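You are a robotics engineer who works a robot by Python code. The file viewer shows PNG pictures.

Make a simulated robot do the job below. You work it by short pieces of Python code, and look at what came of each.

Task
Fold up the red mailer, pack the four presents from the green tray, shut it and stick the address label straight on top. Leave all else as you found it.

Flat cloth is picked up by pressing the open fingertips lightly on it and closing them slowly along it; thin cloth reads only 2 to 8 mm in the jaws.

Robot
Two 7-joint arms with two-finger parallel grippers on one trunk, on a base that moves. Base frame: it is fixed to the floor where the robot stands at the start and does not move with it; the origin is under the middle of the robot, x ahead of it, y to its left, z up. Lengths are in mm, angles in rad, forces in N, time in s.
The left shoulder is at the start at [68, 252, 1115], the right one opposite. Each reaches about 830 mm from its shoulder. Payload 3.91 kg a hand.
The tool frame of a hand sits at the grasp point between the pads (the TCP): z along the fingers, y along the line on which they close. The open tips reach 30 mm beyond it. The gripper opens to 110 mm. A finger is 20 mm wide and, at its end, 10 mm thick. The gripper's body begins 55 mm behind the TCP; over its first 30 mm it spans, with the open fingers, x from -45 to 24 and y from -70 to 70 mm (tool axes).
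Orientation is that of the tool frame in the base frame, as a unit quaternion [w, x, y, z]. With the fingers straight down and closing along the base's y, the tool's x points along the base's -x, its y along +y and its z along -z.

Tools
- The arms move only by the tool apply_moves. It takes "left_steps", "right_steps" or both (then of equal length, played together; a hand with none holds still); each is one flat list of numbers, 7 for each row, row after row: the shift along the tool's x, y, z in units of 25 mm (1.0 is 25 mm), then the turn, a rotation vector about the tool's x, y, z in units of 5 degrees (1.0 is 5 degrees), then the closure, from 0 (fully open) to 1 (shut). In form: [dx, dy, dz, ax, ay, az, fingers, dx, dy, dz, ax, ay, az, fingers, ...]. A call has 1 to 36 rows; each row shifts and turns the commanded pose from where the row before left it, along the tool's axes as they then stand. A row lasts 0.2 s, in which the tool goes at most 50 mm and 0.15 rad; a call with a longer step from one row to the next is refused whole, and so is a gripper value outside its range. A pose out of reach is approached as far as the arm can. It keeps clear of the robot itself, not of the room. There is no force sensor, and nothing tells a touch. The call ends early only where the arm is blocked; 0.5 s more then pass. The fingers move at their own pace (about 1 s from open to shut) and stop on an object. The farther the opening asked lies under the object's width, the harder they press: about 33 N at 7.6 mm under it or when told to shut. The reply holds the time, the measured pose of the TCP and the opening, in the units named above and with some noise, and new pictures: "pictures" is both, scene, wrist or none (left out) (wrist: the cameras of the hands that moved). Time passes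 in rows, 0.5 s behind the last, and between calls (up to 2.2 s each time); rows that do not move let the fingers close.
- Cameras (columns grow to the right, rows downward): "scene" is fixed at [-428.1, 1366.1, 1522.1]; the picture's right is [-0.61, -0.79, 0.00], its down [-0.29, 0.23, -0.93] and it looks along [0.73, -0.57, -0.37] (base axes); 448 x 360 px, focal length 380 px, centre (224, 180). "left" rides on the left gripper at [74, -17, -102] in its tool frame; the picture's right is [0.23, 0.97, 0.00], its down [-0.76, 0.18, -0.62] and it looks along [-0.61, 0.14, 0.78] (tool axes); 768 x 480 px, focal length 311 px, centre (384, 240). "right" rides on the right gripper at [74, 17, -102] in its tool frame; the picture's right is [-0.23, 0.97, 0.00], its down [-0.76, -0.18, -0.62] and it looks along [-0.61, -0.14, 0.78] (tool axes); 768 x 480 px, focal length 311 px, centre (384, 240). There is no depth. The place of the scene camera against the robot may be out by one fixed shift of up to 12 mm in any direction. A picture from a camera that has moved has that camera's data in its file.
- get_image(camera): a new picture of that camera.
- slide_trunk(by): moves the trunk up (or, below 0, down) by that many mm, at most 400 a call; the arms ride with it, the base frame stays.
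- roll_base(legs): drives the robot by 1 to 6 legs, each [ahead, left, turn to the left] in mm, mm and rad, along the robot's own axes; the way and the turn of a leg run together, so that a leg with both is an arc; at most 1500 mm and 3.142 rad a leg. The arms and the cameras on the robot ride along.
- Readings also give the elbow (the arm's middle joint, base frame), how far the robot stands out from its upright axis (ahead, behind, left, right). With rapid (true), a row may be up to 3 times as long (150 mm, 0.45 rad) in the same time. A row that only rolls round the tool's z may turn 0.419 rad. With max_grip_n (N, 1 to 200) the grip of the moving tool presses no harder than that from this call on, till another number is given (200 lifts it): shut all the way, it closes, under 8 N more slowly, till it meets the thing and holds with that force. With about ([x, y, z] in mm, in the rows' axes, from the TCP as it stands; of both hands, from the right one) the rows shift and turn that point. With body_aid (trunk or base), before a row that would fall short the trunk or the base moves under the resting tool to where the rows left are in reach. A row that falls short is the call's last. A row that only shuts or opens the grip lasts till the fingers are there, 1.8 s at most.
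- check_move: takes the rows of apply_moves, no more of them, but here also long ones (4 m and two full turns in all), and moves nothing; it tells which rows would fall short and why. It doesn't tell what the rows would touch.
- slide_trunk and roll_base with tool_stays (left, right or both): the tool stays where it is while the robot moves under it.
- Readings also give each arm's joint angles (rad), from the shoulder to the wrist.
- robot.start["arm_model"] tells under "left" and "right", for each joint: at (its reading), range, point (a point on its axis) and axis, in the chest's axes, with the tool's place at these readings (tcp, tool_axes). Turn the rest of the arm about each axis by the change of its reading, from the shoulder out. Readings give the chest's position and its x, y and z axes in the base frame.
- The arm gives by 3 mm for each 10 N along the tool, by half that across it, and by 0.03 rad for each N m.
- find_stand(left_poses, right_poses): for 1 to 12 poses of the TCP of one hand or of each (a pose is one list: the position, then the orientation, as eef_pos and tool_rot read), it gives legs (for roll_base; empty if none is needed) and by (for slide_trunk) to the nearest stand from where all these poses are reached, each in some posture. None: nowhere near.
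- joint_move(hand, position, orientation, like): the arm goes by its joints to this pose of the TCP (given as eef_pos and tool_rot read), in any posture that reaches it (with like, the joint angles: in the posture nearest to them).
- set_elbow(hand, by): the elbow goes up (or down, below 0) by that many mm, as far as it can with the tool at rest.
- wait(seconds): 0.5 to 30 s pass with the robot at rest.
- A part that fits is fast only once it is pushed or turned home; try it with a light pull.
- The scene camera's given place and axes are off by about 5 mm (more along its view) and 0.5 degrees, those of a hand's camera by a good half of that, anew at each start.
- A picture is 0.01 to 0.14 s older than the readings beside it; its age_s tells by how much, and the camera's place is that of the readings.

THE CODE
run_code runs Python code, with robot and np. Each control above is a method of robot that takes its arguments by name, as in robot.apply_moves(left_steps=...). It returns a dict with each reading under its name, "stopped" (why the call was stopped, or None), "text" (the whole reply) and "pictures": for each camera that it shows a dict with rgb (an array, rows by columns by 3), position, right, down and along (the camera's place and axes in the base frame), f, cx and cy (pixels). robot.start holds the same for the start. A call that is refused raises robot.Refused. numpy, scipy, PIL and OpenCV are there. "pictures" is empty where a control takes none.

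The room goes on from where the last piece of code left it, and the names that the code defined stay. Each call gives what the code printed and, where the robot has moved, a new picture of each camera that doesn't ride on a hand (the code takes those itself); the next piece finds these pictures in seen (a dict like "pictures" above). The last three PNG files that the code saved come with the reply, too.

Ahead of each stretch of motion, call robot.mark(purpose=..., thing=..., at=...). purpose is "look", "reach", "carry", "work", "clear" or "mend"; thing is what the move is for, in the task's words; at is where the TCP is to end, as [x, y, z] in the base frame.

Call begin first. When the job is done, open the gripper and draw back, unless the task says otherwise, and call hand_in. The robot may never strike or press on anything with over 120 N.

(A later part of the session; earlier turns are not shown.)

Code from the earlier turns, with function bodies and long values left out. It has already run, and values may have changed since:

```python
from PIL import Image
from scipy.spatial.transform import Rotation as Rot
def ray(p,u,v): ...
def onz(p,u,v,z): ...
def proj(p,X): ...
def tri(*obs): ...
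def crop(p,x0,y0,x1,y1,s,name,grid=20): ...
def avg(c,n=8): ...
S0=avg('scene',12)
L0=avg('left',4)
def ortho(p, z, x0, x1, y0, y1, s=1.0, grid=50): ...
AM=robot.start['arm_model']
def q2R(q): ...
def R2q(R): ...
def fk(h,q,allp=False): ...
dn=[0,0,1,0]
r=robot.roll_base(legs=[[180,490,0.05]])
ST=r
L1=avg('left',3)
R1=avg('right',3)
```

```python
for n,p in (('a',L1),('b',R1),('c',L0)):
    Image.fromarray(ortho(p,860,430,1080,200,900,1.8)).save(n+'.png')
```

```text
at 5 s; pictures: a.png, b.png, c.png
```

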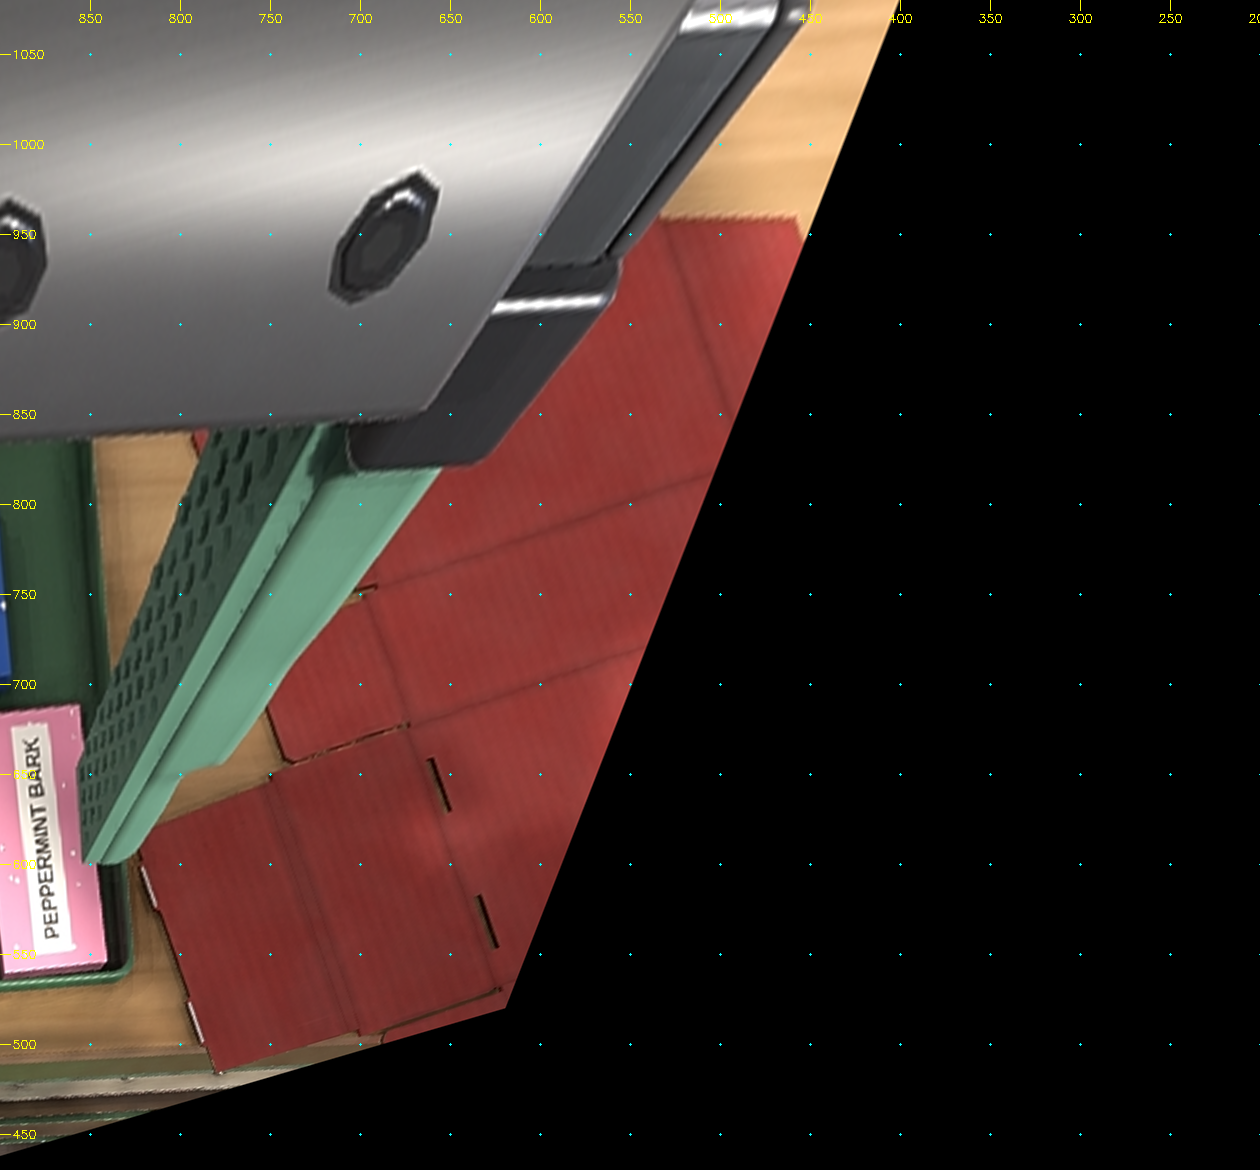

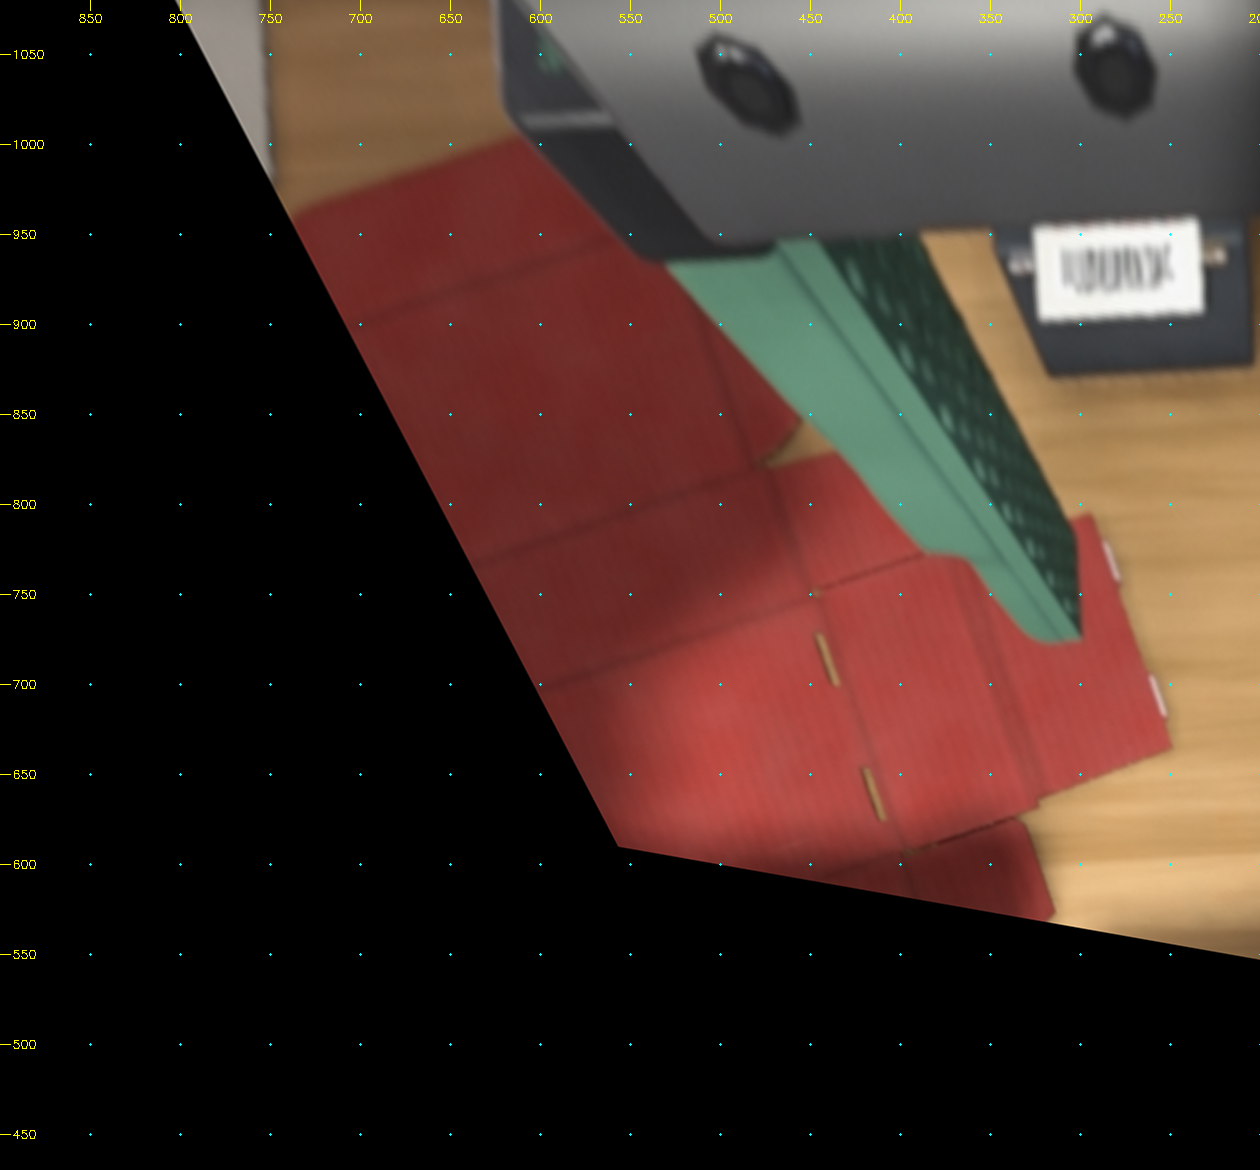

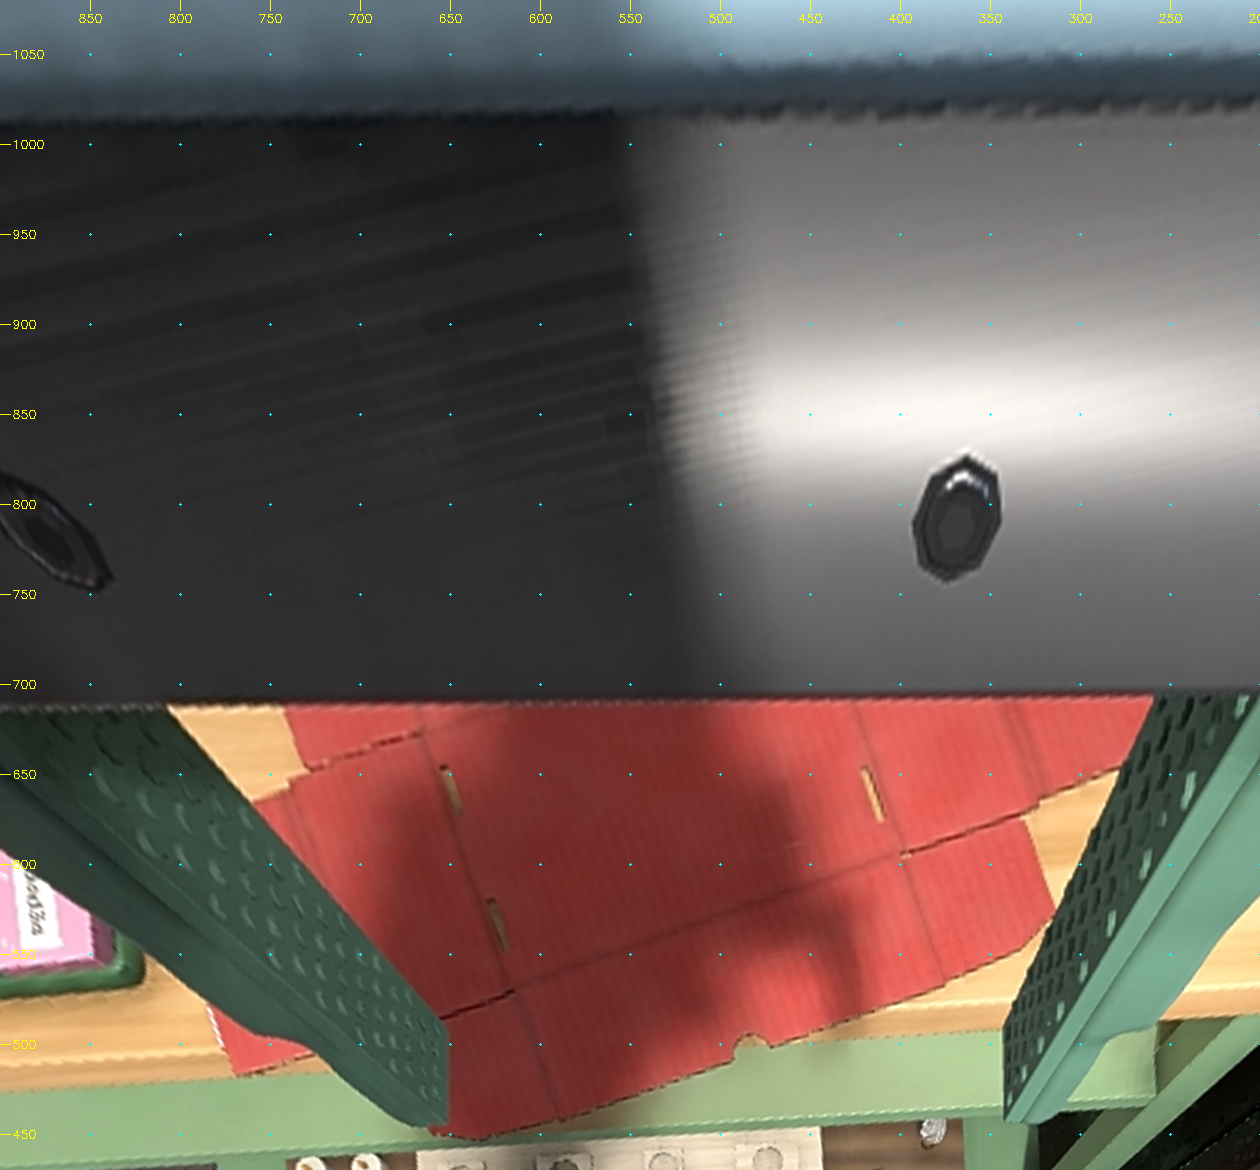

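```python
def Rz(a): return Rot.from_euler('z',a,degrees=True).as_matrix()
def Ry(a): return Rot.from_euler('y',a,degrees=True).as_matrix()
def Rx(a): return Rot.from_euler('x',a,degrees=True).as_matrix()
def inframe(p,o,R):
    q=dict(p);q['position']=R.T@(p['position']-o)
    for k in ['right','down','along']: q[k]=R.T@p[k]
    return q
BO=np.array([642.5,532,856.]);BA=19.2
for n,p in (('a',L1),('b',R1),('c',L0)):
    Image.fromarray(ortho(inframe(p,BO,Rz(BA)),0,-180,400,-300,300,2.2,grid=20)).save(n+'.png')
```

```text
at 5 s; pictures: a.png, b.png, c.png
```

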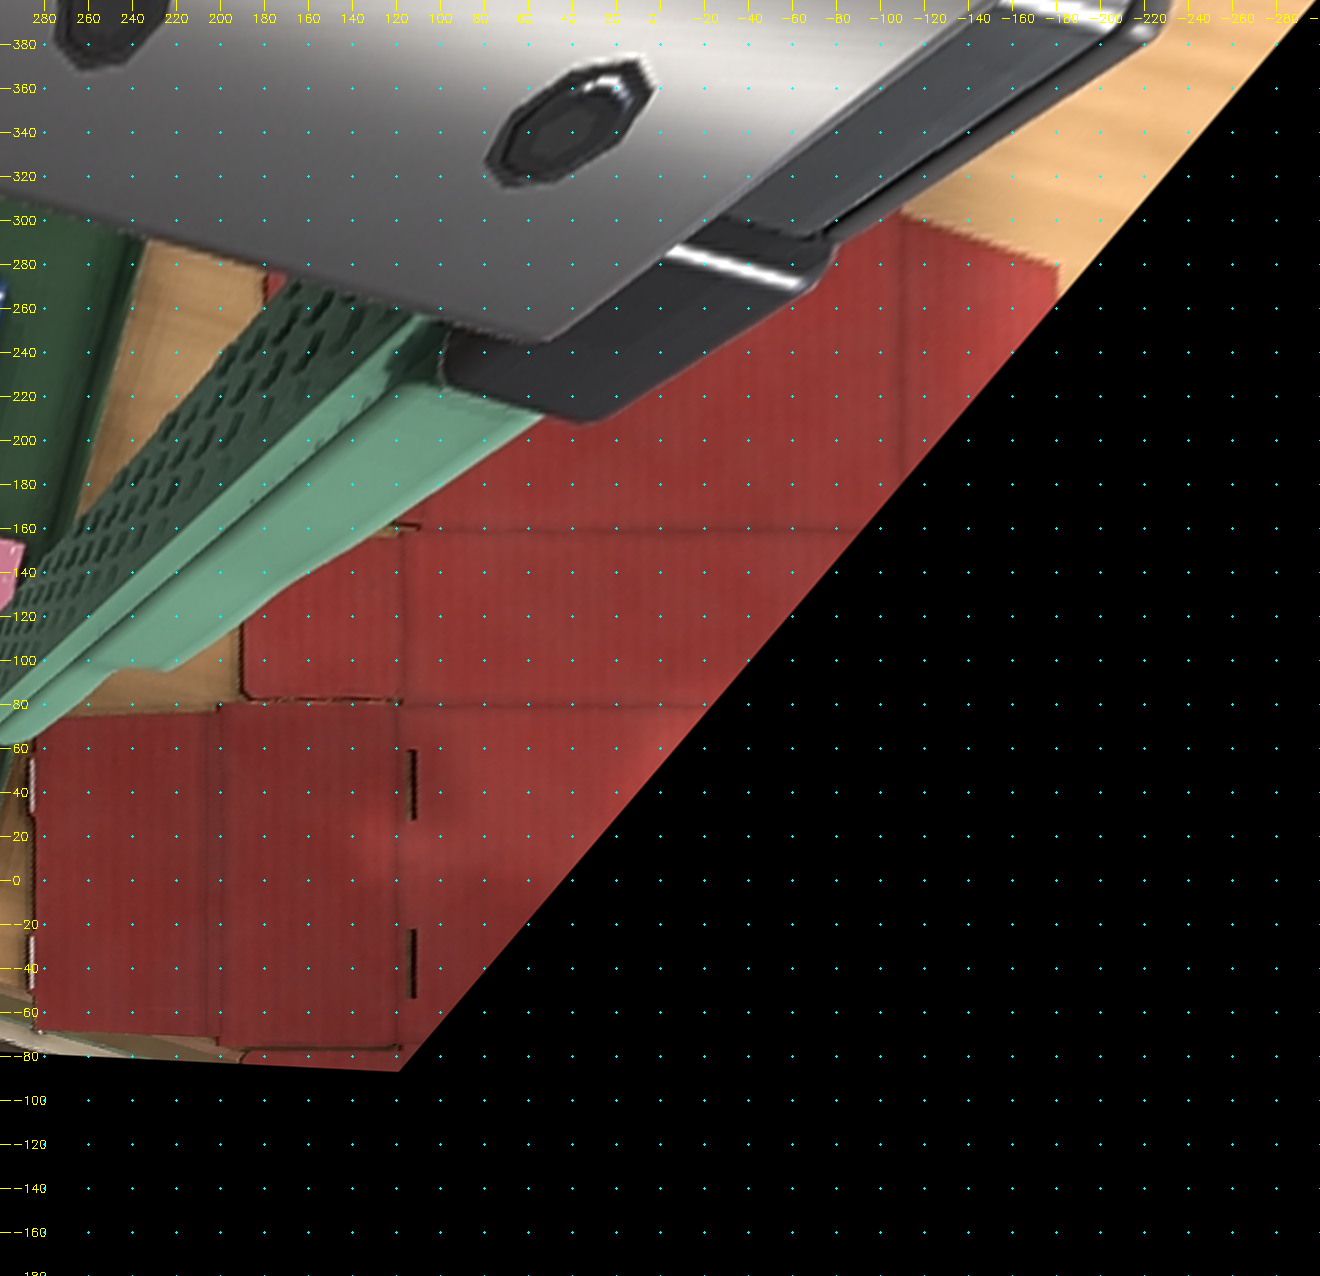

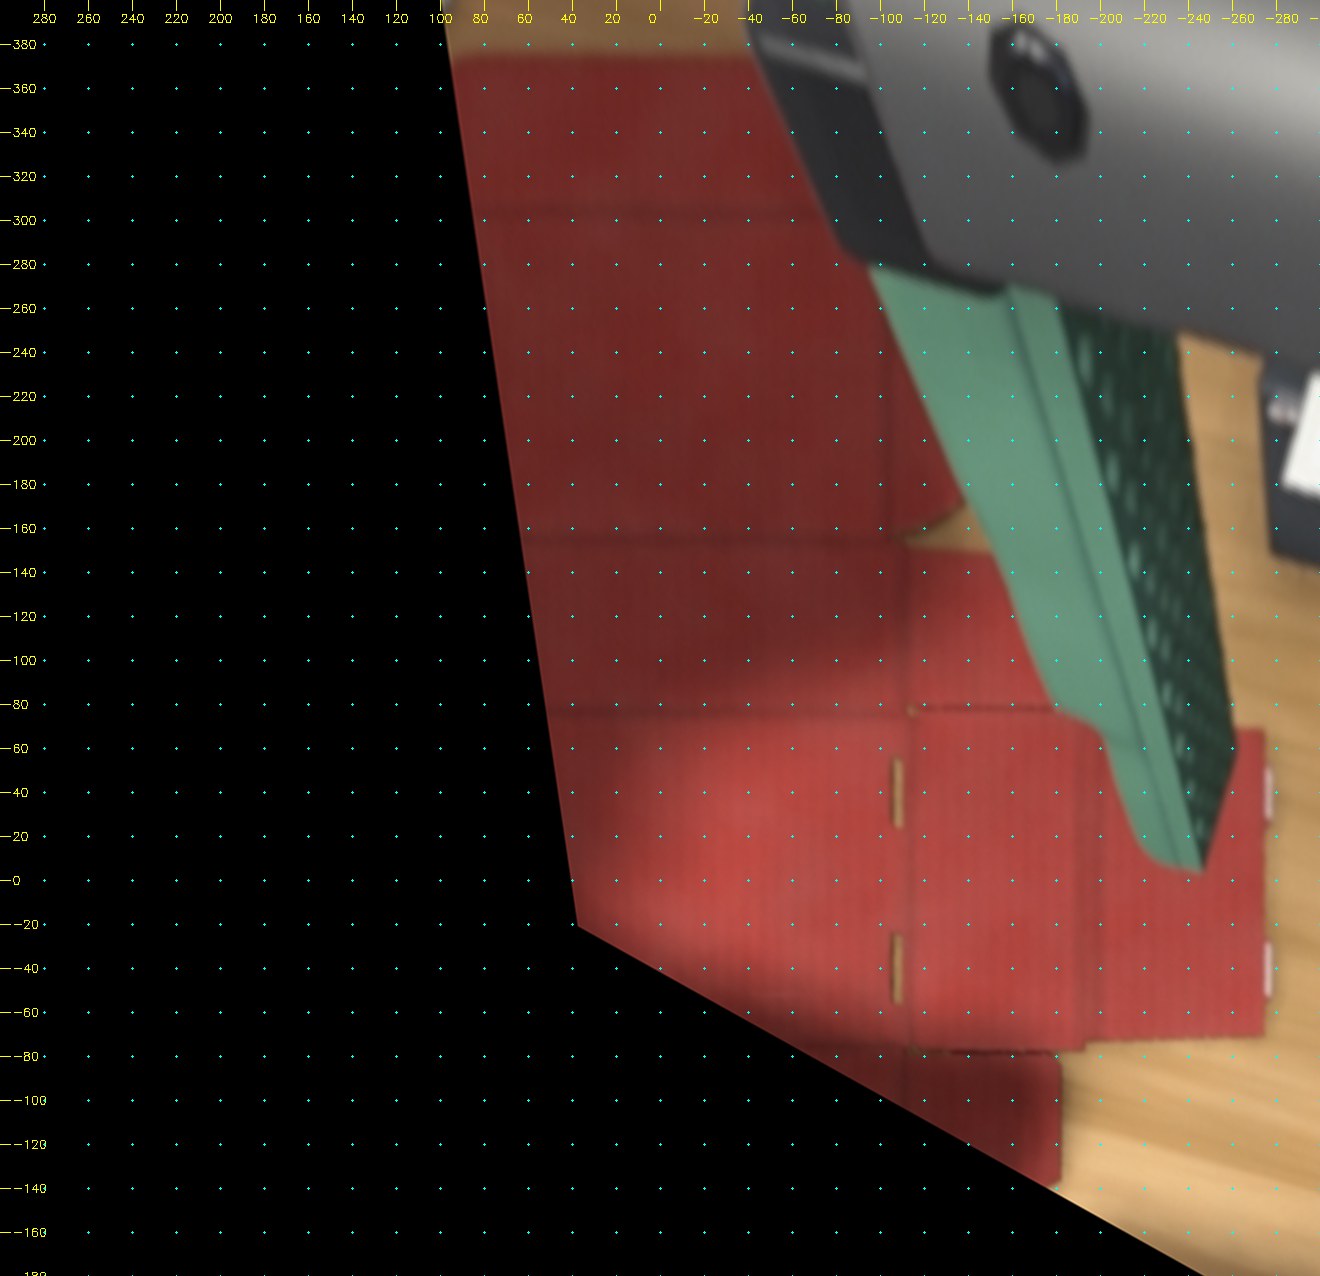

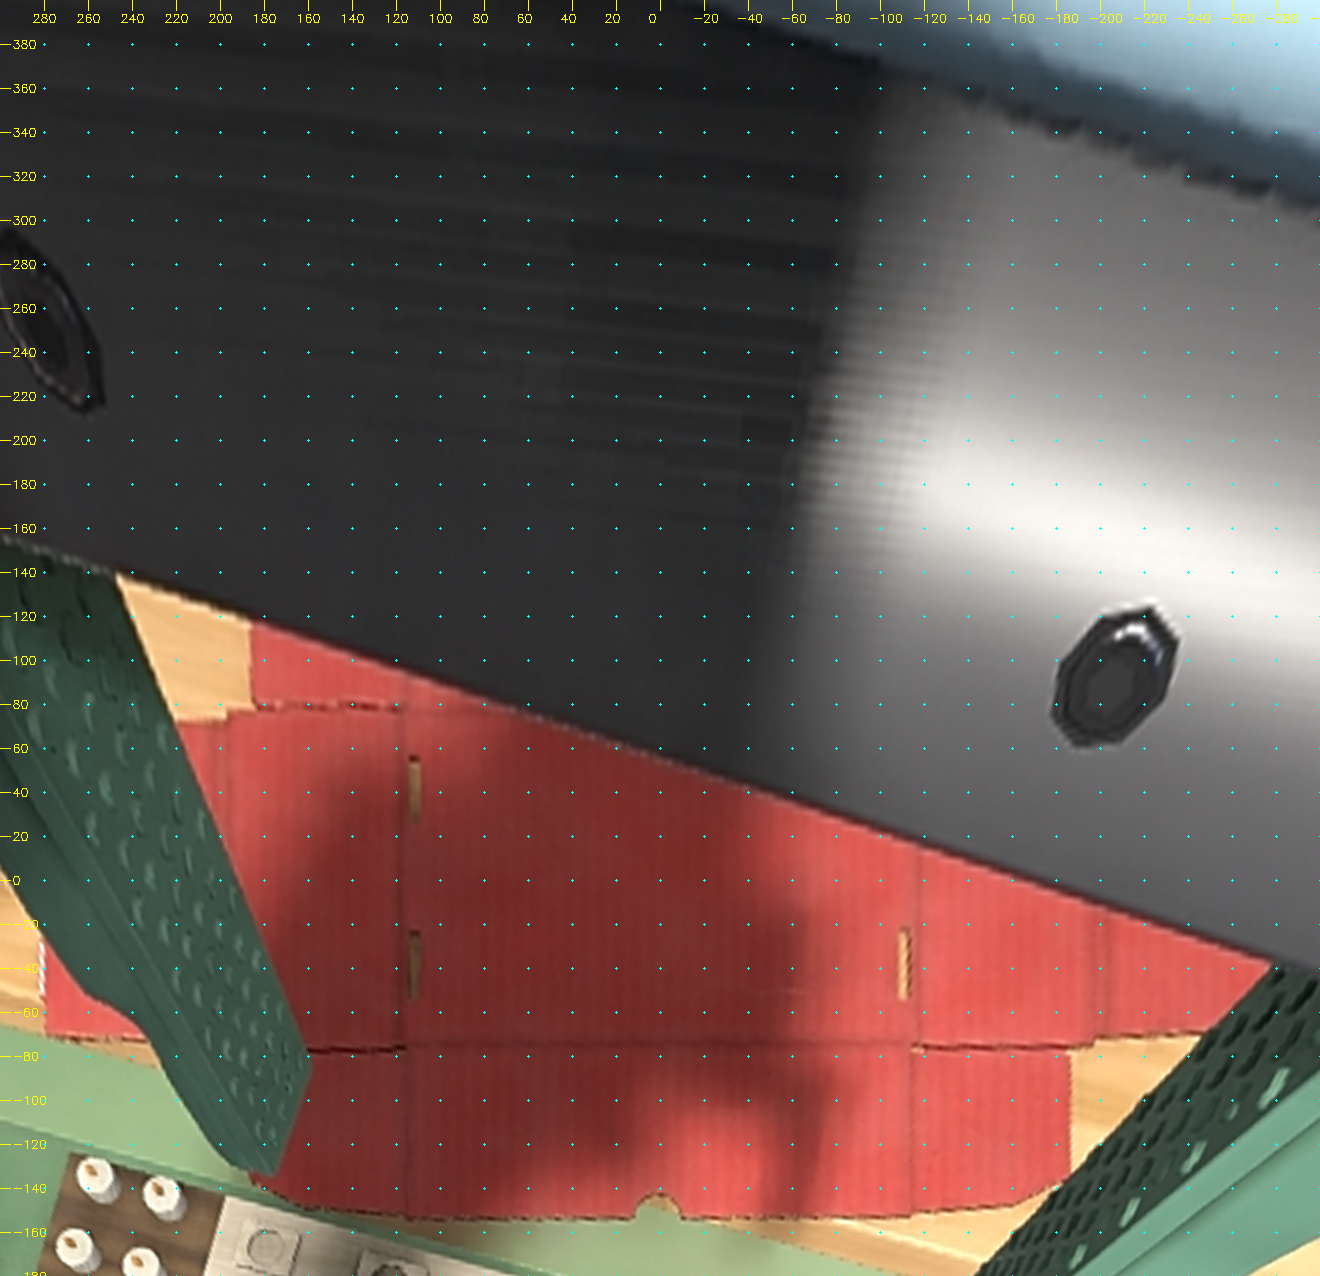

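```python
from scipy.spatial.transform import Slerp
from scipy.interpolate import PchipInterpolator
def nrm(v): v=np.array(v,float); return v/np.linalg.norm(v)
def frame(z,y=None,x=None):
    z=nrm(z)
    if y is not None:
        y=np.array(y,float);y=nrm(y-z*(y@z));x=np.cross(y,z)
    else:
        x=np.array(x,float);x=nrm(x-z*(x@z));y=np.cross(z,x)
    return np.stack([x,y,z],1)
CMD={h:[np.array(ST[h+'_eef_pos'],float),q2R(ST[h+'_tool_rot']),110.] for h in ['left','right']}
def ang(A,B): return Rot.from_matrix(A.T@B).magnitude()
def seg(a,b,v=45,w=0.14,nmin=1):
    n=max(nmin,int(np.ceil(max(np.linalg.norm(b[0]-a[0])/v,ang(a[1],b[1])/w)-1e-9)))
    rv=Rot.from_matrix(a[1].T@b[1]).as_rotvec()
    return [[a[0]+(b[0]-a[0])*t,a[1]@Rot.from_rotvec(rv*t).as_matrix(),a[2]+(b[2]-a[2])*t] for t in np.arange(1,n+1)/n]
def spline(wps,v=45,w=0.135,n=None):
    # smooth path through waypoints [pos,R,opening]; the first is the start
    d=[max(np.linalg.norm(b[0]-a[0])/v,ang(a[1],b[1])/w,1e-3) for a,b in zip(wps[:-1],wps[1:])]
    s=np.r_[0,np.cumsum(d)]
    P=PchipInterpolator(s,np.array([k[0] for k in wps]));SL=Slerp(s,Rot.from_matrix([k[1] for k in wps]))
    ss=np.linspace(0,s[-1],400);pp=P(ss);RR=SL(ss)
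    dd=np.maximum(np.linalg.norm(np.diff(pp,axis=0),axis=1)/v,(RR[:-1].inv()*RR[1:]).magnitude()/w)+1e-9
    c=np.r_[0,np.cumsum(dd)];N=max(int(np.ceil(c[-1])),n or 1)
    ts=np.clip(np.interp(np.arange(1,N+1)/N*c[-1],c,ss),0,s[-1])
    return [[P(t),SL(t).as_matrix(),float(np.interp(t,s,[k[2] for k in wps]))] for t in ts]
def rows(start,path):
    out=[];a=start
    for b in path:
        out+=list(a[1].T@(b[0]-a[0])/25)+list(np.degrees(Rot.from_matrix(a[1].T@b[1]).as_rotvec())/5)+[float(np.clip(1-b[2]/110,0,1))]
        a=b
    return [float(x) for x in out]
def pad(path,start,n): return list(path)+[path[-1] if path else start]*(n-len(path))
def check(left=None,right=None):
    n=max(len(left or []),len(right or []));kw={}
    for h,p in (('left',left),('right',right)):
        if p:
            p=pad(p,CMD[h],n)
            if n>36: p=[p[int(round(i))] for i in np.linspace(0,n-1,36)]
            kw[h+'_steps']=rows(CMD[h],p)
    t=robot.check_move(**kw)['text'];print(t);return t
LOG=[]
def report(r):
    for h in ['left','right']:
        if h+'_eef_pos' not in r: continue
        p=np.array(r[h+'_eef_pos']);R=q2R(r[h+'_tool_rot'])
        print(h,p,'err',(p-CMD[h][0]).round(1),'rot err',np.degrees(Rot.from_matrix(R@CMD[h][1].T).as_rotvec()).round(1),'open',r[h+'_opening'],'q',np.round(r[h+'_joint angles'],2),'elbow',r[h+'_elbow'])
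    print('t',r.get('clock'),'chest',r.get('chest position'),'stopped',r['stopped'])
    known=('clock','left_','right_','trunk travel','robot x','stands out','chest ')
    for l in r['text'].split('\n'):
        if not l.startswith(known): print('>>',l)
def go(left=None,right=None,**kw):
    global ST
    n=max(len(left or []),len(right or []))
    ps={h:pad(p,CMD[h],n) for h,p in (('left',left),('right',right)) if p}
    for i in range(0,n,36):
        k={h+'_steps':rows(CMD[h],p[i:i+36]) for h,p in ps.items()}
        r=robot.apply_moves(**k,**kw);ST={**ST,**r};LOG.append(r['text'])
        for h,p in ps.items(): e=p[i:i+36][-1];CMD[h]=[e[0].copy(),e[1].copy(),e[2]]
        report(r)
        if r['stopped']: break
    return r
def B2W(p,R=None,o=None):
    q=BO+Rz(BA)@np.array(p,float)
    return q if R is None else [q,Rz(BA)@R,o]
def W2B(p): return Rz(BA).T@(np.array(p,float)-BO)
def ik(h,p,R,q0,chest=None,it=60):
    C=np.array(ST['chest axes']).T;c0=np.array(ST['chest position'])
    if chest is not None: C,c0=chest
    pt=C.T@(p-c0);Rt=C.T@R;q=np.array(q0,float);lo,hi=np.array(AM[h]['range']).T
    for i in range(it):
        P_,T_,pts,axs=fk(h,q,True)
        e=np.r_[pt-P_,200*Rot.from_matrix(Rt@T_.T).as_rotvec()]
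        if np.linalg.norm(e)<0.3: break
        J=np.vstack([np.cross(axs,P_-pts).T,200*axs.T])
        m=np.minimum(q-lo,hi-q);Wt=np.diag(np.clip(m/0.3,0.05,1))
        dq=Wt@J.T@np.linalg.solve(J@Wt@J.T+25*np.eye(6),e)
        dq*=min(1,0.3/np.abs(dq).max());q=np.clip(q+dq,lo,hi)
    return q,np.linalg.norm(e),pts@C.T+c0
def track(h,path,every=3):
    q=ST[h+'_joint angles']
    for i,k in enumerate(path):
        q,e,pts=ik(h,k[0],k[1],q)
        if i%every==0 or i==len(path)-1: print(i,k[0].round(),q.round(2),round(e,1),'elb',pts[3].round(),'wr',pts[5].round())
XF=-75.5
def frontpose(th,Y=75,rad=85,phi=25,o=0):
    # TCP rad from the front crease, wall turned by th
    R0=frame([np.cos(np.radians(phi)),-np.sin(np.radians(phi)),0],x=[0,1,0])
    M=Ry(th);h=np.array([XF,0,-1.])
    return B2W(h+M@np.array([-rad,Y,0]),M@R0,o)
for phi in (25,40):
    g=frontpose(0,phi=phi,Y=85,o=30);pre=[g[0]-g[1][:,2]*45,g[1],30]
    path=spline([CMD['left'],[np.array([420,780,980.]),seg(CMD['left'],pre,w=10,v=1e4,nmin=2)[0][1],60],pre])+[g]+[frontpose(t,phi=phi,Y=85) for t in range(8,131,8)]
    print(phi,len(path));check(left=path);track('left',path)
```

```text
25 34
left hand would fall short: row 4, 5, 6, 7, 8, 9, 10, 11, 12, 13, 14, 15, 16, 17, 32, 33, 34 (row 4: joint 4 at its end (1 is at the shoulder); short by 23.0 mm and 0.105 rad; another posture of the arm reaches the last pose; with body_aid the robot looks for a place from which the rows are in reach)
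0 [ 476.  954. 1100.] [ 0.96  1.8  -0.    2.15  1.91 -1.8   0.48] 0.1 elb [ 194. 1064. 1196.] wr [ 462.  941. 1289.]
3 [ 444.  886. 1051.] [ 1.33  1.82 -0.35  2.51  1.68 -1.61  0.6 ] 42.0 elb [ 167. 1063. 1185.] wr [ 400.  870. 1242.]
6 [ 423.  816. 1003.] [ 1.77  2.4  -0.82  2.51  1.38 -1.16  0.49] 299.5 elb [  -8.  969. 1202.] wr [ 294.  941. 1256.]
9 [419. 743. 957.] [ 1.68  2.57 -2.45  2.51 -0.51 -1.21  0.49] 470.0 elb [ -54.  924. 1171.] wr [158. 925. 947.]
12 [419. 668. 912.] [-1.15  2.57  1.28  2.51 -1.66 -2.01 -1.17] 444.6 elb [ 503.  914. 1082.] wr [ 429.  619. 1032.]
15 [418. 591. 869.] [-1.15  2.57  0.96  2.34 -2.21 -2.01 -1.44] 478.9 elb [ 500.  917. 1073.] wr [450. 644. 940.]
18 [464. 560. 867.] [-1.15  2.57  0.99  2.51 -1.   -2.01 -0.25] 280.5 elb [ 501.  917. 1074.] wr [407. 642. 971.]
21 [475. 564. 900.] [-1.15  2.57  1.04  2.51  0.02 -2.01  0.69] 173.6 elb [ 501.  916. 1076.] wr [411. 637. 980.]
24 [498. 572. 925.] [-1.15  2.57  1.41  2.51  0.64 -1.67  0.71] 81.7 elb [ 504.  913. 1086.] wr [ 435.  614. 1059.]
27 [529. 583. 939.] [-1.14  2.4   1.62  2.46  1.2  -1.29  0.43] 0.0 elb [ 474.  957. 1097.] wr [ 475.  649. 1108.]
30 [563. 594. 937.] [-1.15  2.35  1.63  2.14  1.74 -1.15  0.07] 0.0 elb [ 462.  970. 1096.] wr [ 576.  684. 1105.]
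33 [593. 605. 922.] [-1.15  2.41  1.51  1.77  2.24 -1.22 -0.27] 0.1 elb [ 475.  955. 1091.] wr [ 666.  715. 1058.]
40 35
left hand would fall short: row 4, 5, 6, 7, 8, 9, 10, 11, 12, 13, 14, 15, 16, 17, 18 (row 4: joint 4 at its end (1 is at the shoulder); short by 18.0 mm and 0.087 rad; another posture of the arm reaches the last pose; with body_aid the robot looks for a place from which the rows are in reach)
0 [ 477.  954. 1101.] [ 0.99  1.79 -0.02  2.14  1.92 -1.81  0.47] 0.1 elb [ 194. 1065. 1192.] wr [ 461.  944. 1290.]
3 [ 446.  890. 1054.] [ 1.42  1.88 -0.45  2.51  1.71 -1.53  0.51] 34.6 elb [ 148. 1059. 1190.] wr [ 393.  879. 1243.]
6 [ 425.  824. 1009.] [ 1.85  2.45 -0.93  2.51  1.44 -1.06  0.29] 276.6 elb [ -25.  958. 1184.] wr [ 278.  955. 1242.]
9 [420. 758. 966.] [ 1.22  2.57 -1.51  2.51 -0.3  -0.8   0.86] 414.2 elb [  42.  938. 1318.] wr [ 243.  995. 1090.]
12 [420. 690. 923.] [-0.05  1.01 -0.93  2.51 -1.11 -1.34 -0.05] 191.2 elb [ 116. 1004.  936.] wr [227. 727. 859.]
15 [420. 622. 882.] [ 0.1   0.76 -1.12  2.51 -1.36 -1.02 -0.17] 48.8 elb [119. 946. 870.] wr [233. 659. 872.]
18 [463. 559. 855.] [ 0.29  0.62 -1.12  2.39 -1.35 -0.82 -0.24] 0.0 elb [162. 909. 831.] wr [285. 627. 855.]
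21 [470. 562. 890.] [ 0.36  0.55 -1.05  2.51 -0.64 -1.11 -0.58] 69.1 elb [184. 891. 818.] wr [315. 626. 906.]
24 [490. 569. 918.] [ 0.55  0.39 -0.77  2.51  0.03 -1.6  -0.59] 112.4 elb [251. 849. 800.] wr [401. 637. 967.]
27 [518. 579. 936.] [ 0.79  0.19 -0.44  2.51  0.63 -1.95 -0.42] 34.1 elb [335. 797. 806.] wr [ 461.  675. 1060.]
30 [552. 590. 940.] [ 0.93  0.18 -0.28  2.33  1.08 -2.01 -0.19] 0.0 elb [380. 803. 828.] wr [ 526.  711. 1084.]
33 [583. 601. 929.] [ 1.    0.19 -0.21  2.    1.37 -2.01 -0.07] 0.1 elb [400. 808. 841.] wr [ 612.  741. 1055.]
34 [593. 605. 922.] [ 1.02  0.19 -0.2   1.89  1.44 -2.01 -0.04] 0.1 elb [404. 808. 844.] wr [ 637.  749. 1037.]
at 5 s; pictures: scene
```

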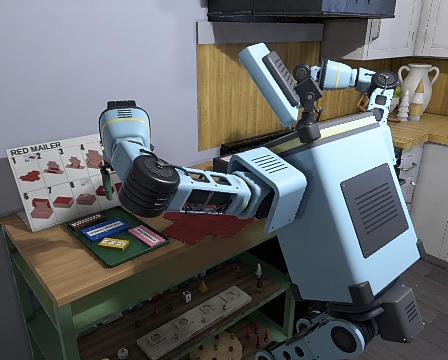

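```python
def frontpose(th,Y=75,rad=85,phi=0,o=0,cam=-1):
    R0=frame([np.cos(np.radians(phi)),np.sin(np.radians(phi)),0],x=[0,cam,0])
    M=Ry(th);h=np.array([XF,0,-1.])
    return B2W(h+M@np.array([-rad,Y,0]),M@R0,o)
import io,contextlib
for cam in (-1,1):
  for phi in (0,15,30):
    g=frontpose(0,phi=phi,Y=70,o=30,cam=cam);pre=[g[0]-g[1][:,2]*40,g[1],30]
    mid=[np.array([520,430,1010.]),seg(CMD['right'],pre,w=10,v=1e4,nmin=3)[0][1],60]
    path=spline([CMD['right'],mid,pre])+[g]+[frontpose(t,phi=phi,Y=70,cam=cam) for t in range(8,125,8)]
    print('cam',cam,'phi',phi,len(path));check(right=path);track('right',path,5)
```

```text
cam -1 phi 0 35
right hand would fall short: row 6, 7, 8, 9, 10, 11, 12, 13, 14, 15, 16, 17, 18, 19, 32, 33, 34, 35 (row 6: joint 2 at its end (1 is at the shoulder); short by 18.0 mm and 0.052 rad; another posture of the arm reaches the last pose; with body_aid the robot looks for a place from which the rows are in reach)
0 [ 601.  196. 1139.] [ 0.14  2.25  0.73  1.96  2.19 -1.54  0.7 ] 0.0 elb [ 360.   -3. 1316.] wr [ 590.  202. 1329.]
5 [ 541.  385. 1044.] [-0.65  2.57  1.57  2.35  1.65 -1.74  1.45] 20.1 elb [ 525.   97. 1235.] wr [ 477.  401. 1221.]
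10 [488. 478. 956.] [-0.92  2.57  1.29  2.51  1.2  -2.01  1.97] 254.5 elb [ 548.   97. 1149.] wr [ 455.  383. 1081.]
15 [448. 524. 888.] [-1.15  2.57  0.99  2.13  1.93 -2.01  3.  ] 577.8 elb [ 546.   94. 1074.] wr [529. 362. 923.]
20 [469. 546. 867.] [-1.15  2.57  0.8   1.85  2.07 -2.01  3.  ] 684.9 elb [ 544.   91. 1070.] wr [585. 307. 854.]
25 [494. 555. 918.] [-1.15  2.57  1.43  2.51  0.76 -2.01  0.55] 249.6 elb [ 549.   98. 1086.] wr [ 448.  389. 1065.]
30 [545. 572. 940.] [-1.02  2.57  1.57  1.98  1.58 -1.55  0.01] 205.9 elb [ 550.   98. 1129.] wr [ 614.  400. 1133.]
34 [588. 587. 929.] [-1.12  2.57  1.57  1.5   2.02 -1.74 -0.32] 266.8 elb [ 550.   98. 1101.] wr [ 746.  337. 1091.]
cam -1 phi 15 36
right hand would fall short: row 6, 7, 8, 9, 10, 11, 12, 13, 14, 15, 16, 17, 18, 19, 20, 33, 34, 35, 36 (row 6: joint 2 at its end (1 is at the shoulder); short by 9.0 mm and 0.017 rad; another posture of the arm reaches the last pose; with body_aid the robot looks for a place from which the rows are in reach)
0 [ 600.  196. 1139.] [ 0.14  2.24  0.73  1.97  2.18 -1.53  0.69] 0.0 elb [ 359.   -5. 1314.] wr [ 589.  201. 1329.]
5 [ 541.  385. 1045.] [-0.64  2.57  1.57  2.39  1.61 -1.7   1.42] 8.7 elb [ 524.   97. 1237.] wr [ 466.  399. 1218.]
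10 [491. 470. 960.] [-0.94  2.57  1.3   2.51  0.96 -2.01  1.73] 222.0 elb [ 549.   97. 1143.] wr [ 454.  383. 1077.]
15 [454. 511. 894.] [-1.15  2.57  1.15  2.51 -0.49 -2.01  0.25] 269.7 elb [ 548.   96. 1078.] wr [ 434.  373. 1002.]
20 [468. 545. 855.] [-1.15  2.57  0.87  2.48 -0.96 -2.01 -0.02] 291.9 elb [ 545.   92. 1071.] wr [419. 343. 942.]
25 [487. 552. 910.] [-1.15  2.57  1.31  2.51  0.34 -1.75  0.39] 209.6 elb [ 549.   97. 1083.] wr [ 443.  383. 1036.]
30 [534. 568. 939.] [-1.05  2.57  1.57  2.12  1.41 -1.3   0.01] 144.8 elb [ 551.   98. 1119.] wr [ 572.  406. 1120.]
35 [588. 587. 929.] [-1.13  2.57  1.57  1.51  2.09 -1.54 -0.4 ] 225.5 elb [ 550.   98. 1097.] wr [ 745.  338. 1085.]
cam -1 phi 30 37
right hand would fall short: row 7, 8, 9, 10, 11, 12, 13, 14, 15, 16, 17, 18, 19, 20, 21, 22, 23, 24, 25, 26, 27, 28, 29, 30, 31, 32, 33, 34, 35, 36 (row 7: joint 2 at its end (1 is at the shoulder); short by 36.0 mm and 0.122 rad; another posture of the arm reaches the last pose; with body_aid the robot looks for a place from which the rows are in reach)
0 [ 600.  196. 1139.] [ 0.14  2.23  0.73  1.97  2.18 -1.53  0.69] 0.0 elb [ 358.   -7. 1313.] wr [ 588.  199. 1328.]
5 [ 540.  385. 1045.] [-0.46  2.57  1.4   2.43  1.62 -1.49  1.39] 0.3 elb [ 500.   95. 1279.] wr [ 457.  394. 1216.]
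10 [494. 464. 963.] [-1.02  2.57  1.34  2.51  0.75 -2.01  1.47] 191.8 elb [ 550.   98. 1124.] wr [ 452.  386. 1073.]
15 [461. 501. 900.] [-1.15  2.57  1.03  2.51 -0.44 -2.01  0.51] 238.9 elb [ 546.   94. 1075.] wr [425. 361. 977.]
20 [442. 515. 855.] [-1.15  2.57  0.67  2.49 -1.06 -1.76  0.18] 210.7 elb [ 542.   88. 1067.] wr [398. 314. 914.]
25 [480. 550. 900.] [-1.15  2.57  1.13  2.51 -0.06 -1.38  0.35] 139.8 elb [ 547.   96. 1077.] wr [432. 370. 997.]
30 [523. 565. 936.] [-1.15  2.57  1.57  2.24  1.19 -1.06 -0.03] 81.9 elb [ 550.   98. 1090.] wr [ 535.  406. 1090.]
35 [578. 584. 934.] [-1.14  2.57  1.57  1.64  2.08 -1.25 -0.46] 160.5 elb [ 550.   98. 1095.] wr [ 710.  362. 1084.]
36 [588. 587. 929.] [-1.15  2.57  1.56  1.53  2.19 -1.34 -0.5 ] 183.3 elb [ 550.   98. 1090.] wr [ 739.  341. 1070.]
cam 1 phi 0 33
right hand would fall short: row 7, 8, 9, 10, 11, 12, 13, 14, 15, 16, 17, 20, 21, 22, 23, 24, 25, 26, 27, 28, 29, 30, 31, 32, 33 (row 7: joint 2, 4 at its end (1 is at the shoulder); short by 5.0 mm and 0.017 rad; another posture of the arm reaches the last pose; with body_aid the robot looks for a place from which the rows are in reach)
0 [ 601.  197. 1139.] [ 0.14  2.21  0.72  1.94  2.24 -1.52  0.76] 0.0 elb [ 358.  -11. 1308.] wr [ 594.  187. 1329.]
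5 [ 540.  388. 1043.] [ 0.05  2.53  0.79  2.44  1.93 -0.67  1.72] 0.0 elb [ 399.   72. 1361.] wr [ 490.  330. 1217.]
10 [482. 487. 946.] [-1.15  2.57  1.33  2.51  0.31 -1.7   2.92] 158.7 elb [ 549.   97. 1083.] wr [ 444.  385. 1041.]
15 [438. 531. 869.] [-1.15  2.57  1.11  2.51 -1.7  -2.01  1.69] 492.6 elb [ 547.   95. 1077.] wr [431. 369. 994.]
20 [475. 548. 890.] [-1.15  2.57  1.02  2.51 -2.86  2.01  0.77] 280.4 elb [ 546.   94. 1075.] wr [425. 360. 976.]
25 [513. 561. 931.] [-1.13  2.57  1.57  2.33 -2.04  1.77  0.35] 214.1 elb [ 550.   98. 1097.] wr [ 506.  404. 1098.]
30 [568. 580. 937.] [-1.05  2.57  1.57  1.74 -1.31  1.61 -0.19] 230.2 elb [ 551.   98. 1120.] wr [ 685.  376. 1123.]
32 [588. 587. 929.] [-1.12  2.57  1.57  1.5  -1.12  1.74 -0.32] 266.8 elb [ 550.   98. 1101.] wr [ 746.  337. 1091.]
cam 1 phi 15 33
right hand would fall short: row 8, 9, 10, 11, 12, 13, 14, 15, 16, 17, 20, 21, 22, 23, 24, 25, 26, 27, 28, 29, 30, 31, 32, 33 (row 8: joint 4 at its end (1 is at the shoulder); short by 20.0 mm and 0.07 rad; another posture of the arm reaches the last pose; with body_aid the robot looks for a place from which the rows are in reach)
0 [ 601.  196. 1140.] [ 0.14  2.22  0.72  1.93  2.24 -1.53  0.74] 0.0 elb [ 359.  -10. 1308.] wr [ 596.  185. 1330.]
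5 [ 543.  380. 1049.] [ 0.03  2.47  0.8   2.39  2.07 -0.72  1.51] 0.1 elb [ 401.   56. 1349.] wr [ 505.  319. 1225.]
10 [486. 480. 950.] [-1.03  2.57  1.27  2.51  0.38 -1.33  2.87] 103.0 elb [ 550.   97. 1116.] wr [ 450.  382. 1052.]
15 [442. 521. 870.] [-1.15  2.57  0.86  2.51 -0.88 -2.01  3.  ] 282.2 elb [ 545.   92. 1071.] wr [411. 340. 946.]
20 [475. 548. 890.] [-1.15  2.57  1.33  2.51 -0.09 -2.01  3.  ] 299.3 elb [ 549.   97. 1083.] wr [ 444.  385. 1042.]
25 [513. 561. 931.] [-1.15  2.57  1.68  2.34  1.03 -1.55  3.  ] 153.7 elb [ 550.   98. 1094.] wr [ 505.  402. 1123.]
30 [568. 580. 937.] [-1.07  2.57  1.57  1.75  1.88 -1.39  2.85] 184.2 elb [ 551.   98. 1115.] wr [ 682.  377. 1116.]
32 [588. 587. 929.] [-1.13  2.57  1.57  1.51  2.09 -1.54  2.74] 225.6 elb [ 550.   98. 1097.] wr [ 745.  338. 1085.]
cam 1 phi 30 32
right hand would fall short: row 8, 9, 10, 11, 12, 13, 14, 15, 16, 19, 20, 21, 22, 23, 24, 25, 26, 27, 28, 29, 30, 31, 32 (row 8: joint 4 at its end (1 is at the shoulder); short by 12.0 mm and 0.052 rad; another posture of the arm reaches the last pose; with body_aid the robot looks for a place from which the rows are in reach)
0 [ 601.  197. 1140.] [ 0.13  2.22  0.72  1.93  2.25 -1.53  0.73] 0.0 elb [ 360.  -10. 1308.] wr [ 597.  186. 1330.]
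5 [ 541.  387. 1046.] [-0.01  2.46  0.81  2.37  2.12 -0.72  1.42] 0.1 elb [ 408.   55. 1343.] wr [ 512.  319. 1222.]
10 [484. 482. 943.] [-0.86  2.52  1.03  2.51  0.2  -1.01  2.99] 98.7 elb [ 539.   81. 1160.] wr [ 462.  355. 1039.]
15 [442. 515. 855.] [-1.15  2.57  0.75  2.51 -1.03 -1.75  3.  ] 241.2 elb [ 543.   90. 1069.] wr [401. 326. 930.]
20 [480. 550. 900.] [-1.15  2.57  1.37  2.51  0.08 -1.46  3.  ] 198.5 elb [ 549.   98. 1084.] wr [ 446.  387. 1051.]
25 [523. 565. 936.] [-1.15  2.57  1.61  2.24  1.2  -1.09  3.  ] 82.9 elb [ 550.   98. 1091.] wr [ 536.  406. 1100.]
30 [578. 584. 934.] [-1.13  2.57  1.57  1.64  2.08 -1.25  2.68] 160.6 elb [ 550.   98. 1095.] wr [ 710.  362. 1084.]
31 [588. 587. 929.] [-1.15  2.57  1.56  1.53  2.19 -1.34  2.65] 183.4 elb [ 550.   98. 1090.] wr [ 739.  341. 1070.]
at 5 s; pictures: scene
```

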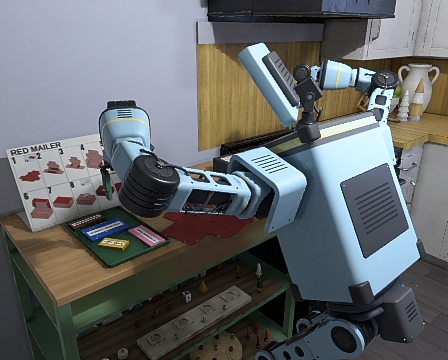

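```python
Z0={h:fk(h,np.zeros(7),True) for h in AM}
for h in AM: print(h,Z0[h][0].round(1),Z0[h][1].round(2),Z0[h][2].round(1),Z0[h][3].round(3))
def rotax(a,t):
    t=np.atleast_1d(t);return Rot.from_rotvec(t[:,None]*a[None,:]).as_matrix()
def sang(ax,u,v):
    u=u-(u@ax)[...,None]*ax;v=v-(v@ax)[...,None]*ax
    return np.arctan2(np.cross(u,v)@ax,(u*v).sum(-1))
def dav(M,a1,a2,a3,sg):
    # M=R(a1,t1)R(a2,t2)R(a3,t3)
    w=M@a3;c=np.clip(w@a1,-1,1);t0=sang(a2,a3,a1)
    t2=t0+sg*np.arccos(c)
    R2=rotax(a2,t2);t1=sang(a1,R2@a3,w)
    R3=np.transpose(rotax(a1,t1)@R2,(0,2,1))@M
    t3=sang(a3,np.broadcast_to(a2,w.shape),R3@a2)
    return (np.stack([t1,t2,t3],1)+np.pi)%(2*np.pi)-np.pi
PS=np.radians(np.arange(-180,180,4))
def chest_now(): return np.array(ST['chest axes']).T,np.array(ST['chest position'])
def allik(h,p,R,chest=None):
    C,c0=chest or chest_now()
    P0,T0,pts,ax=Z0[h];S,E,W=pts[1],pts[3],pts[5]
    Rt=C.T@R@T0.T;w=C.T@(p-c0)-Rt@(P0-W)-S;d=np.linalg.norm(w)
    q4s=np.linspace(0.45,3.0,200);ws=E+rotax(ax[3],q4s)@(W-E)-S;ds=np.linalg.norm(ws,axis=1)
    if d>ds.max() or d<ds.min(): return None,d
    i0=ds.argmax();q4=np.interp(-d,-ds[i0:],q4s[i0:]);R4=rotax(ax[3],q4)[0];w0=E+R4@(W-E)-S
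    ref=C.T@np.array([0,0,-1.])
    A=frame(w,x=ref)@frame(w0,x=E-S).T
    Ms=rotax(w/d,PS*(1 if h=='left' else -1))@A
    lo,hi=np.array(AM[h]['range']).T;out=[]
    for s1 in (1,-1):
        a=dav(Ms,ax[0],ax[1],ax[2],s1)
        Mw=np.transpose(Ms@R4,(0,2,1))@Rt
        for s2 in (1,-1):
            b=dav(Mw,ax[4],ax[5],ax[6],s2)
            q=np.c_[a,np.full(len(a),q4),b];m=np.minimum(q-lo,hi-q).min(1)
            el=(S+Ms@(E-S))@C.T+c0
            out.append(np.c_[q,m,np.degrees(PS),el])
    return np.vstack(out),d
def feas(h,k,chest=None,mm=0.03):
    o,d=allik(h,k[0],k[1],chest)
    if o is None: return 'd=%.0f out'%d
    g=o[o[:,7]>mm]
    if len(g)==0: b=o[o[:,7].argmax()];return 'd=%.0f none, best %s'%(d,b[:8].round(2))
    b=g[g[:,7].argmax()]
    return 'd=%.0f psi %.0f..%.0f best m=%.2f psi=%.0f q=%s elb=%s'%(d,g[:,8].min(),g[:,8].max(),b[7],b[8],b[:7].round(2),b[9:].round())
for h in AM:
    o,d=allik(h,CMD[h][0],CMD[h][1]);i=np.abs(o[:,:7]-ST[h+'_joint angles']).sum(1).argmin();print(h,o[i].round(2),feas(h,CMD[h]))
for h,phis in (('right',(0,15,30)),('left',(-25,-45,-60))):
  for phi in phis:
    print(h,phi)
    for t in (0,30,60,90,120): print('  ',t,feas(h,frontpose(t,phi=phi,Y=70,cam=-1 if h=='right' else 1)))
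```

```text
left [  19.9  252.  -829.9] [[-1.  0. -0.]
 [ 0.  1.  0.]
 [ 0.  0. -1.]] [[  20.   182.     0. ]
 [  20.   252.     0. ]
 [  20.   252.   -99.8]
 [  50.   252.  -332.7]
 [  19.9  252.  -431. ]
 [  19.9  252.  -639.9]
 [  19.9  252.  -694.9]] [[ 0. -1.  0.]
 [ 1.  0. -0.]
 [ 0. -0.  1.]
 [-0. -1. -0.]
 [ 0. -0.  1.]
 [ 0. -1. -0.]
 [ 0. -0.  1.]]
right [  20.1 -252.  -829.9] [[-1. -0.  0.]
 [-0.  1. -0.]
 [-0.  0. -1.]] [[  20.  -182.     0. ]
 [  20.  -252.     0. ]
 [  20.  -252.   -99.9]
 [  50.  -252.  -332.8]
 [  20.  -252.  -431. ]
 [  20.1 -252.  -639.9]
 [  20.  -252.  -694.9]] [[ 0. -1.  0.]
 [-1.  0.  0.]
 [-0.  0. -1.]
 [ 0. -1. -0.]
 [ 0.  0. -1.]
 [ 0. -1. -0.]
 [ 0. -0. -1.]]
left [ 7.80000e-01  1.90000e+00  9.00000e-02  1.97000e+00  2.02000e+00
 -1.79000e+00  4.20000e-01  2.20000e-01  9.20000e+01  2.00270e+02
  1.05485e+03  1.22749e+03] d=405 psi -128..136 best m=0.43 psi=108 q=[ 0.79  2.12 -0.08  1.97  2.15 -1.58  0.3 ] elb=[ 184. 1024. 1288.]
right [ 1.20000e-01  2.19000e+00  7.40000e-01  1.82000e+00  2.20000e+00
 -1.66000e+00  6.20000e-01  3.50000e-01  1.08000e+02  3.59740e+02
 -1.46900e+01  1.30176e+03] d=440 psi 84..136 best m=0.35 psi=108 q=[ 0.12  2.19  0.74  1.82  2.2  -1.66  0.62] elb=[ 360.  -15. 1302.]
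right 0
   0 d=359 psi -72..60 best m=0.37 psi=-40 q=[-0.09 -0.02 -0.9   2.15 -1.68 -0.47 -0.4 ] elb=[ 77. 259. 827.]
   30 d=294 psi -44..128 best m=0.13 psi=-32 q=[ 0.06 -0.25 -1.04  2.38  2.25  1.21  1.78] elb=[120. 338. 822.]
   60 d=338 psi 72..152 best m=0.29 psi=112 q=[ 2.37  0.01 -1.83  2.23 -1.99  1.39 -2.69] elb=[ 566.  281. 1204.]
   90 d=451 psi 64..160 best m=0.46 psi=96 q=[ 2.17  0.06 -1.62  1.78  1.66 -1.51 -0.14] elb=[ 579.  267. 1147.]
   120 d=575 psi 76..152 best m=0.26 psi=100 q=[ 2.13 -0.14 -1.73  1.11 -1.01  1.75  2.55] elb=[ 567.  333. 1128.]
right 15
   0 d=334 psi -68..88 best m=0.27 psi=-36 q=[-0.09  0.04 -0.78  2.24  2.35  0.2   1.97] elb=[ 78. 238. 826.]
   30 d=265 psi -44..140 best m=0.03 psi=-44 q=[-0.11 -0.35 -0.84  2.48  2.74  1.1   1.34] elb=[ 82. 364. 852.]
   60 d=311 psi 40..152 best m=0.19 psi=104 q=[ 2.25  0.2  -1.8   2.32 -2.17  1.22 -2.78] elb=[ 577.  219. 1166.]
   90 d=429 psi 48..160 best m=0.60 psi=92 q=[ 2.11  0.2  -1.58  1.87  1.66 -1.3  -0.19] elb=[ 581.  219. 1128.]
   120 d=556 psi 56..156 best m=0.41 psi=92 q=[ 2.05  0.01 -1.63  1.24 -1.    1.59  2.59] elb=[ 578.  284. 1106.]
right 30
   0 d=321 psi -56..108 best m=0.23 psi=-44 q=[-0.19 -0.15 -0.5   2.28 -2.19  0.55  0.23] elb=[ 55. 292. 846.]
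   30 d=255 none, best [-0.03 -0.36 -0.65  2.52  0.06 -1.26 -2.   -0.  ]
   60 d=300 psi 4..156 best m=0.15 psi=24 q=[ 1.01  0.06 -0.85  2.36 -2.58  1.82  2.47] elb=[427. 250. 833.]
   90 d=413 psi 28..164 best m=0.58 psi=68 q=[ 1.74  0.29 -1.25  1.93  1.49 -1.38 -0.28] elb=[ 563.  188. 1017.]
   120 d=535 psi 36..152 best m=0.54 psi=88 q=[ 1.98  0.14 -1.58  1.36  2.21 -1.39 -0.57] elb=[ 580.  239. 1085.]
left -25
   0 d=319 psi -76..48 best m=0.22 psi=-64 q=[-0.4  -0.18 -0.59  2.29 -2.4  -0.14  0.28] elb=[-14. 653. 893.]
   30 d=230 none, best [-0.42 -0.44 -0.77  2.6   2.6   0.78  1.45 -0.09]
   60 d=228 none, best [-1.18  2.63  1.48  2.61 -2.4   1.62 -2.47 -0.09]
   90 d=316 psi 40..144 best m=0.21 psi=112 q=[ 2.49  0.65 -2.03  2.3  -1.6   0.79 -2.79] elb=[ 471.  935. 1218.]
   120 d=428 psi 36..136 best m=0.64 psi=76 q=[ 1.75  0.69 -1.28  1.87  1.92 -1.35 -0.06] elb=[ 472.  945. 1037.]
left -45
   0 d=293 psi -68..92 best m=0.13 psi=-60 q=[-0.4  -0.24 -0.34  2.38 -1.92  0.46 -0.08] elb=[ -9. 638. 893.]
   30 d=210 none, best [-0.35 -0.5  -0.44  2.67 -2.88  1.04  0.97 -0.15]
   60 d=209 none, best [-1.28  2.36  1.41  2.67 -2.76  1.19 -2.57 -0.16]
   90 d=290 psi 12..132 best m=0.12 psi=96 q=[-1.02  2.23  1.36  2.4  -1.9   0.67 -2.82] elb=[ 434.  997. 1120.]
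   120 d=394 psi 12..132 best m=0.50 psi=44 q=[ 1.14  0.56 -0.58  2.01  1.6  -1.47 -0.04] elb=[404. 915. 897.]
left -60
   0 d=289 psi -48..104 best m=0.11 psi=-44 q=[-0.29 -0.26 -0.18  2.4  -1.92  0.84  0.06] elb=[ 17. 639. 869.]
   30 d=221 none, best [-1.23  2.52  0.78  2.63  2.47  1.3  -2.46 -0.12]
   60 d=220 none, best [-0.94  2.32  0.91  2.63  2.97  0.79 -2.11 -0.12]
   90 d=286 psi -8..132 best m=0.10 psi=100 q=[-1.02  2.15  1.2   2.41 -2.23  0.32 -2.65] elb=[ 411. 1015. 1115.]
   120 d=375 psi -4..136 best m=0.43 psi=100 q=[ 2.05  0.95 -1.88  2.09 -0.66  0.42  2.5 ] elb=[ 420. 1008. 1100.]
at 5 s; pictures: none, as the robot has not moved
```

```python
def toolcam(p,h,st=None):
    st=st or ST
    return inframe(p,np.array(st[h+'_eef_pos']),q2R(st[h+'_tool_rot']))
ims=[]
for h,p in (('left',L1),('right',R1)):
    q=toolcam(p,h);print({k:np.round(q[k],3) for k in ['position','right','down','along']})
    # plane x=10: map tool (z,y,x) -> (x,y,z)
    M=np.array([[0,0,1],[0,1,0],[-1,0,0.]]).T
    q2=inframe(q,np.zeros(3),np.array([[0,0,-1],[0,1,0],[1,0,0.]]))
    ims.append(ortho(q2,-10,-70,45,-110,110,5,grid=10))
Image.fromarray(np.vstack(ims)).save('a.png')
crop(S0,270,80,350,185,10,'b.png')
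```

```text
{'position': array([  73.362,  -16.921, -102.9  ]), 'right': array([ 0.226,  0.974, -0.   ]), 'down': array([-0.761,  0.177, -0.624]), 'along': array([-0.608,  0.141,  0.781])}
{'position': array([  75.664,   17.17 , -104.47 ]), 'right': array([-0.228,  0.974,  0.001]), 'down': array([-0.762, -0.178, -0.623]), 'along': array([-0.607, -0.143,  0.782])}
at 5 s; pictures: a.png, b.png
```

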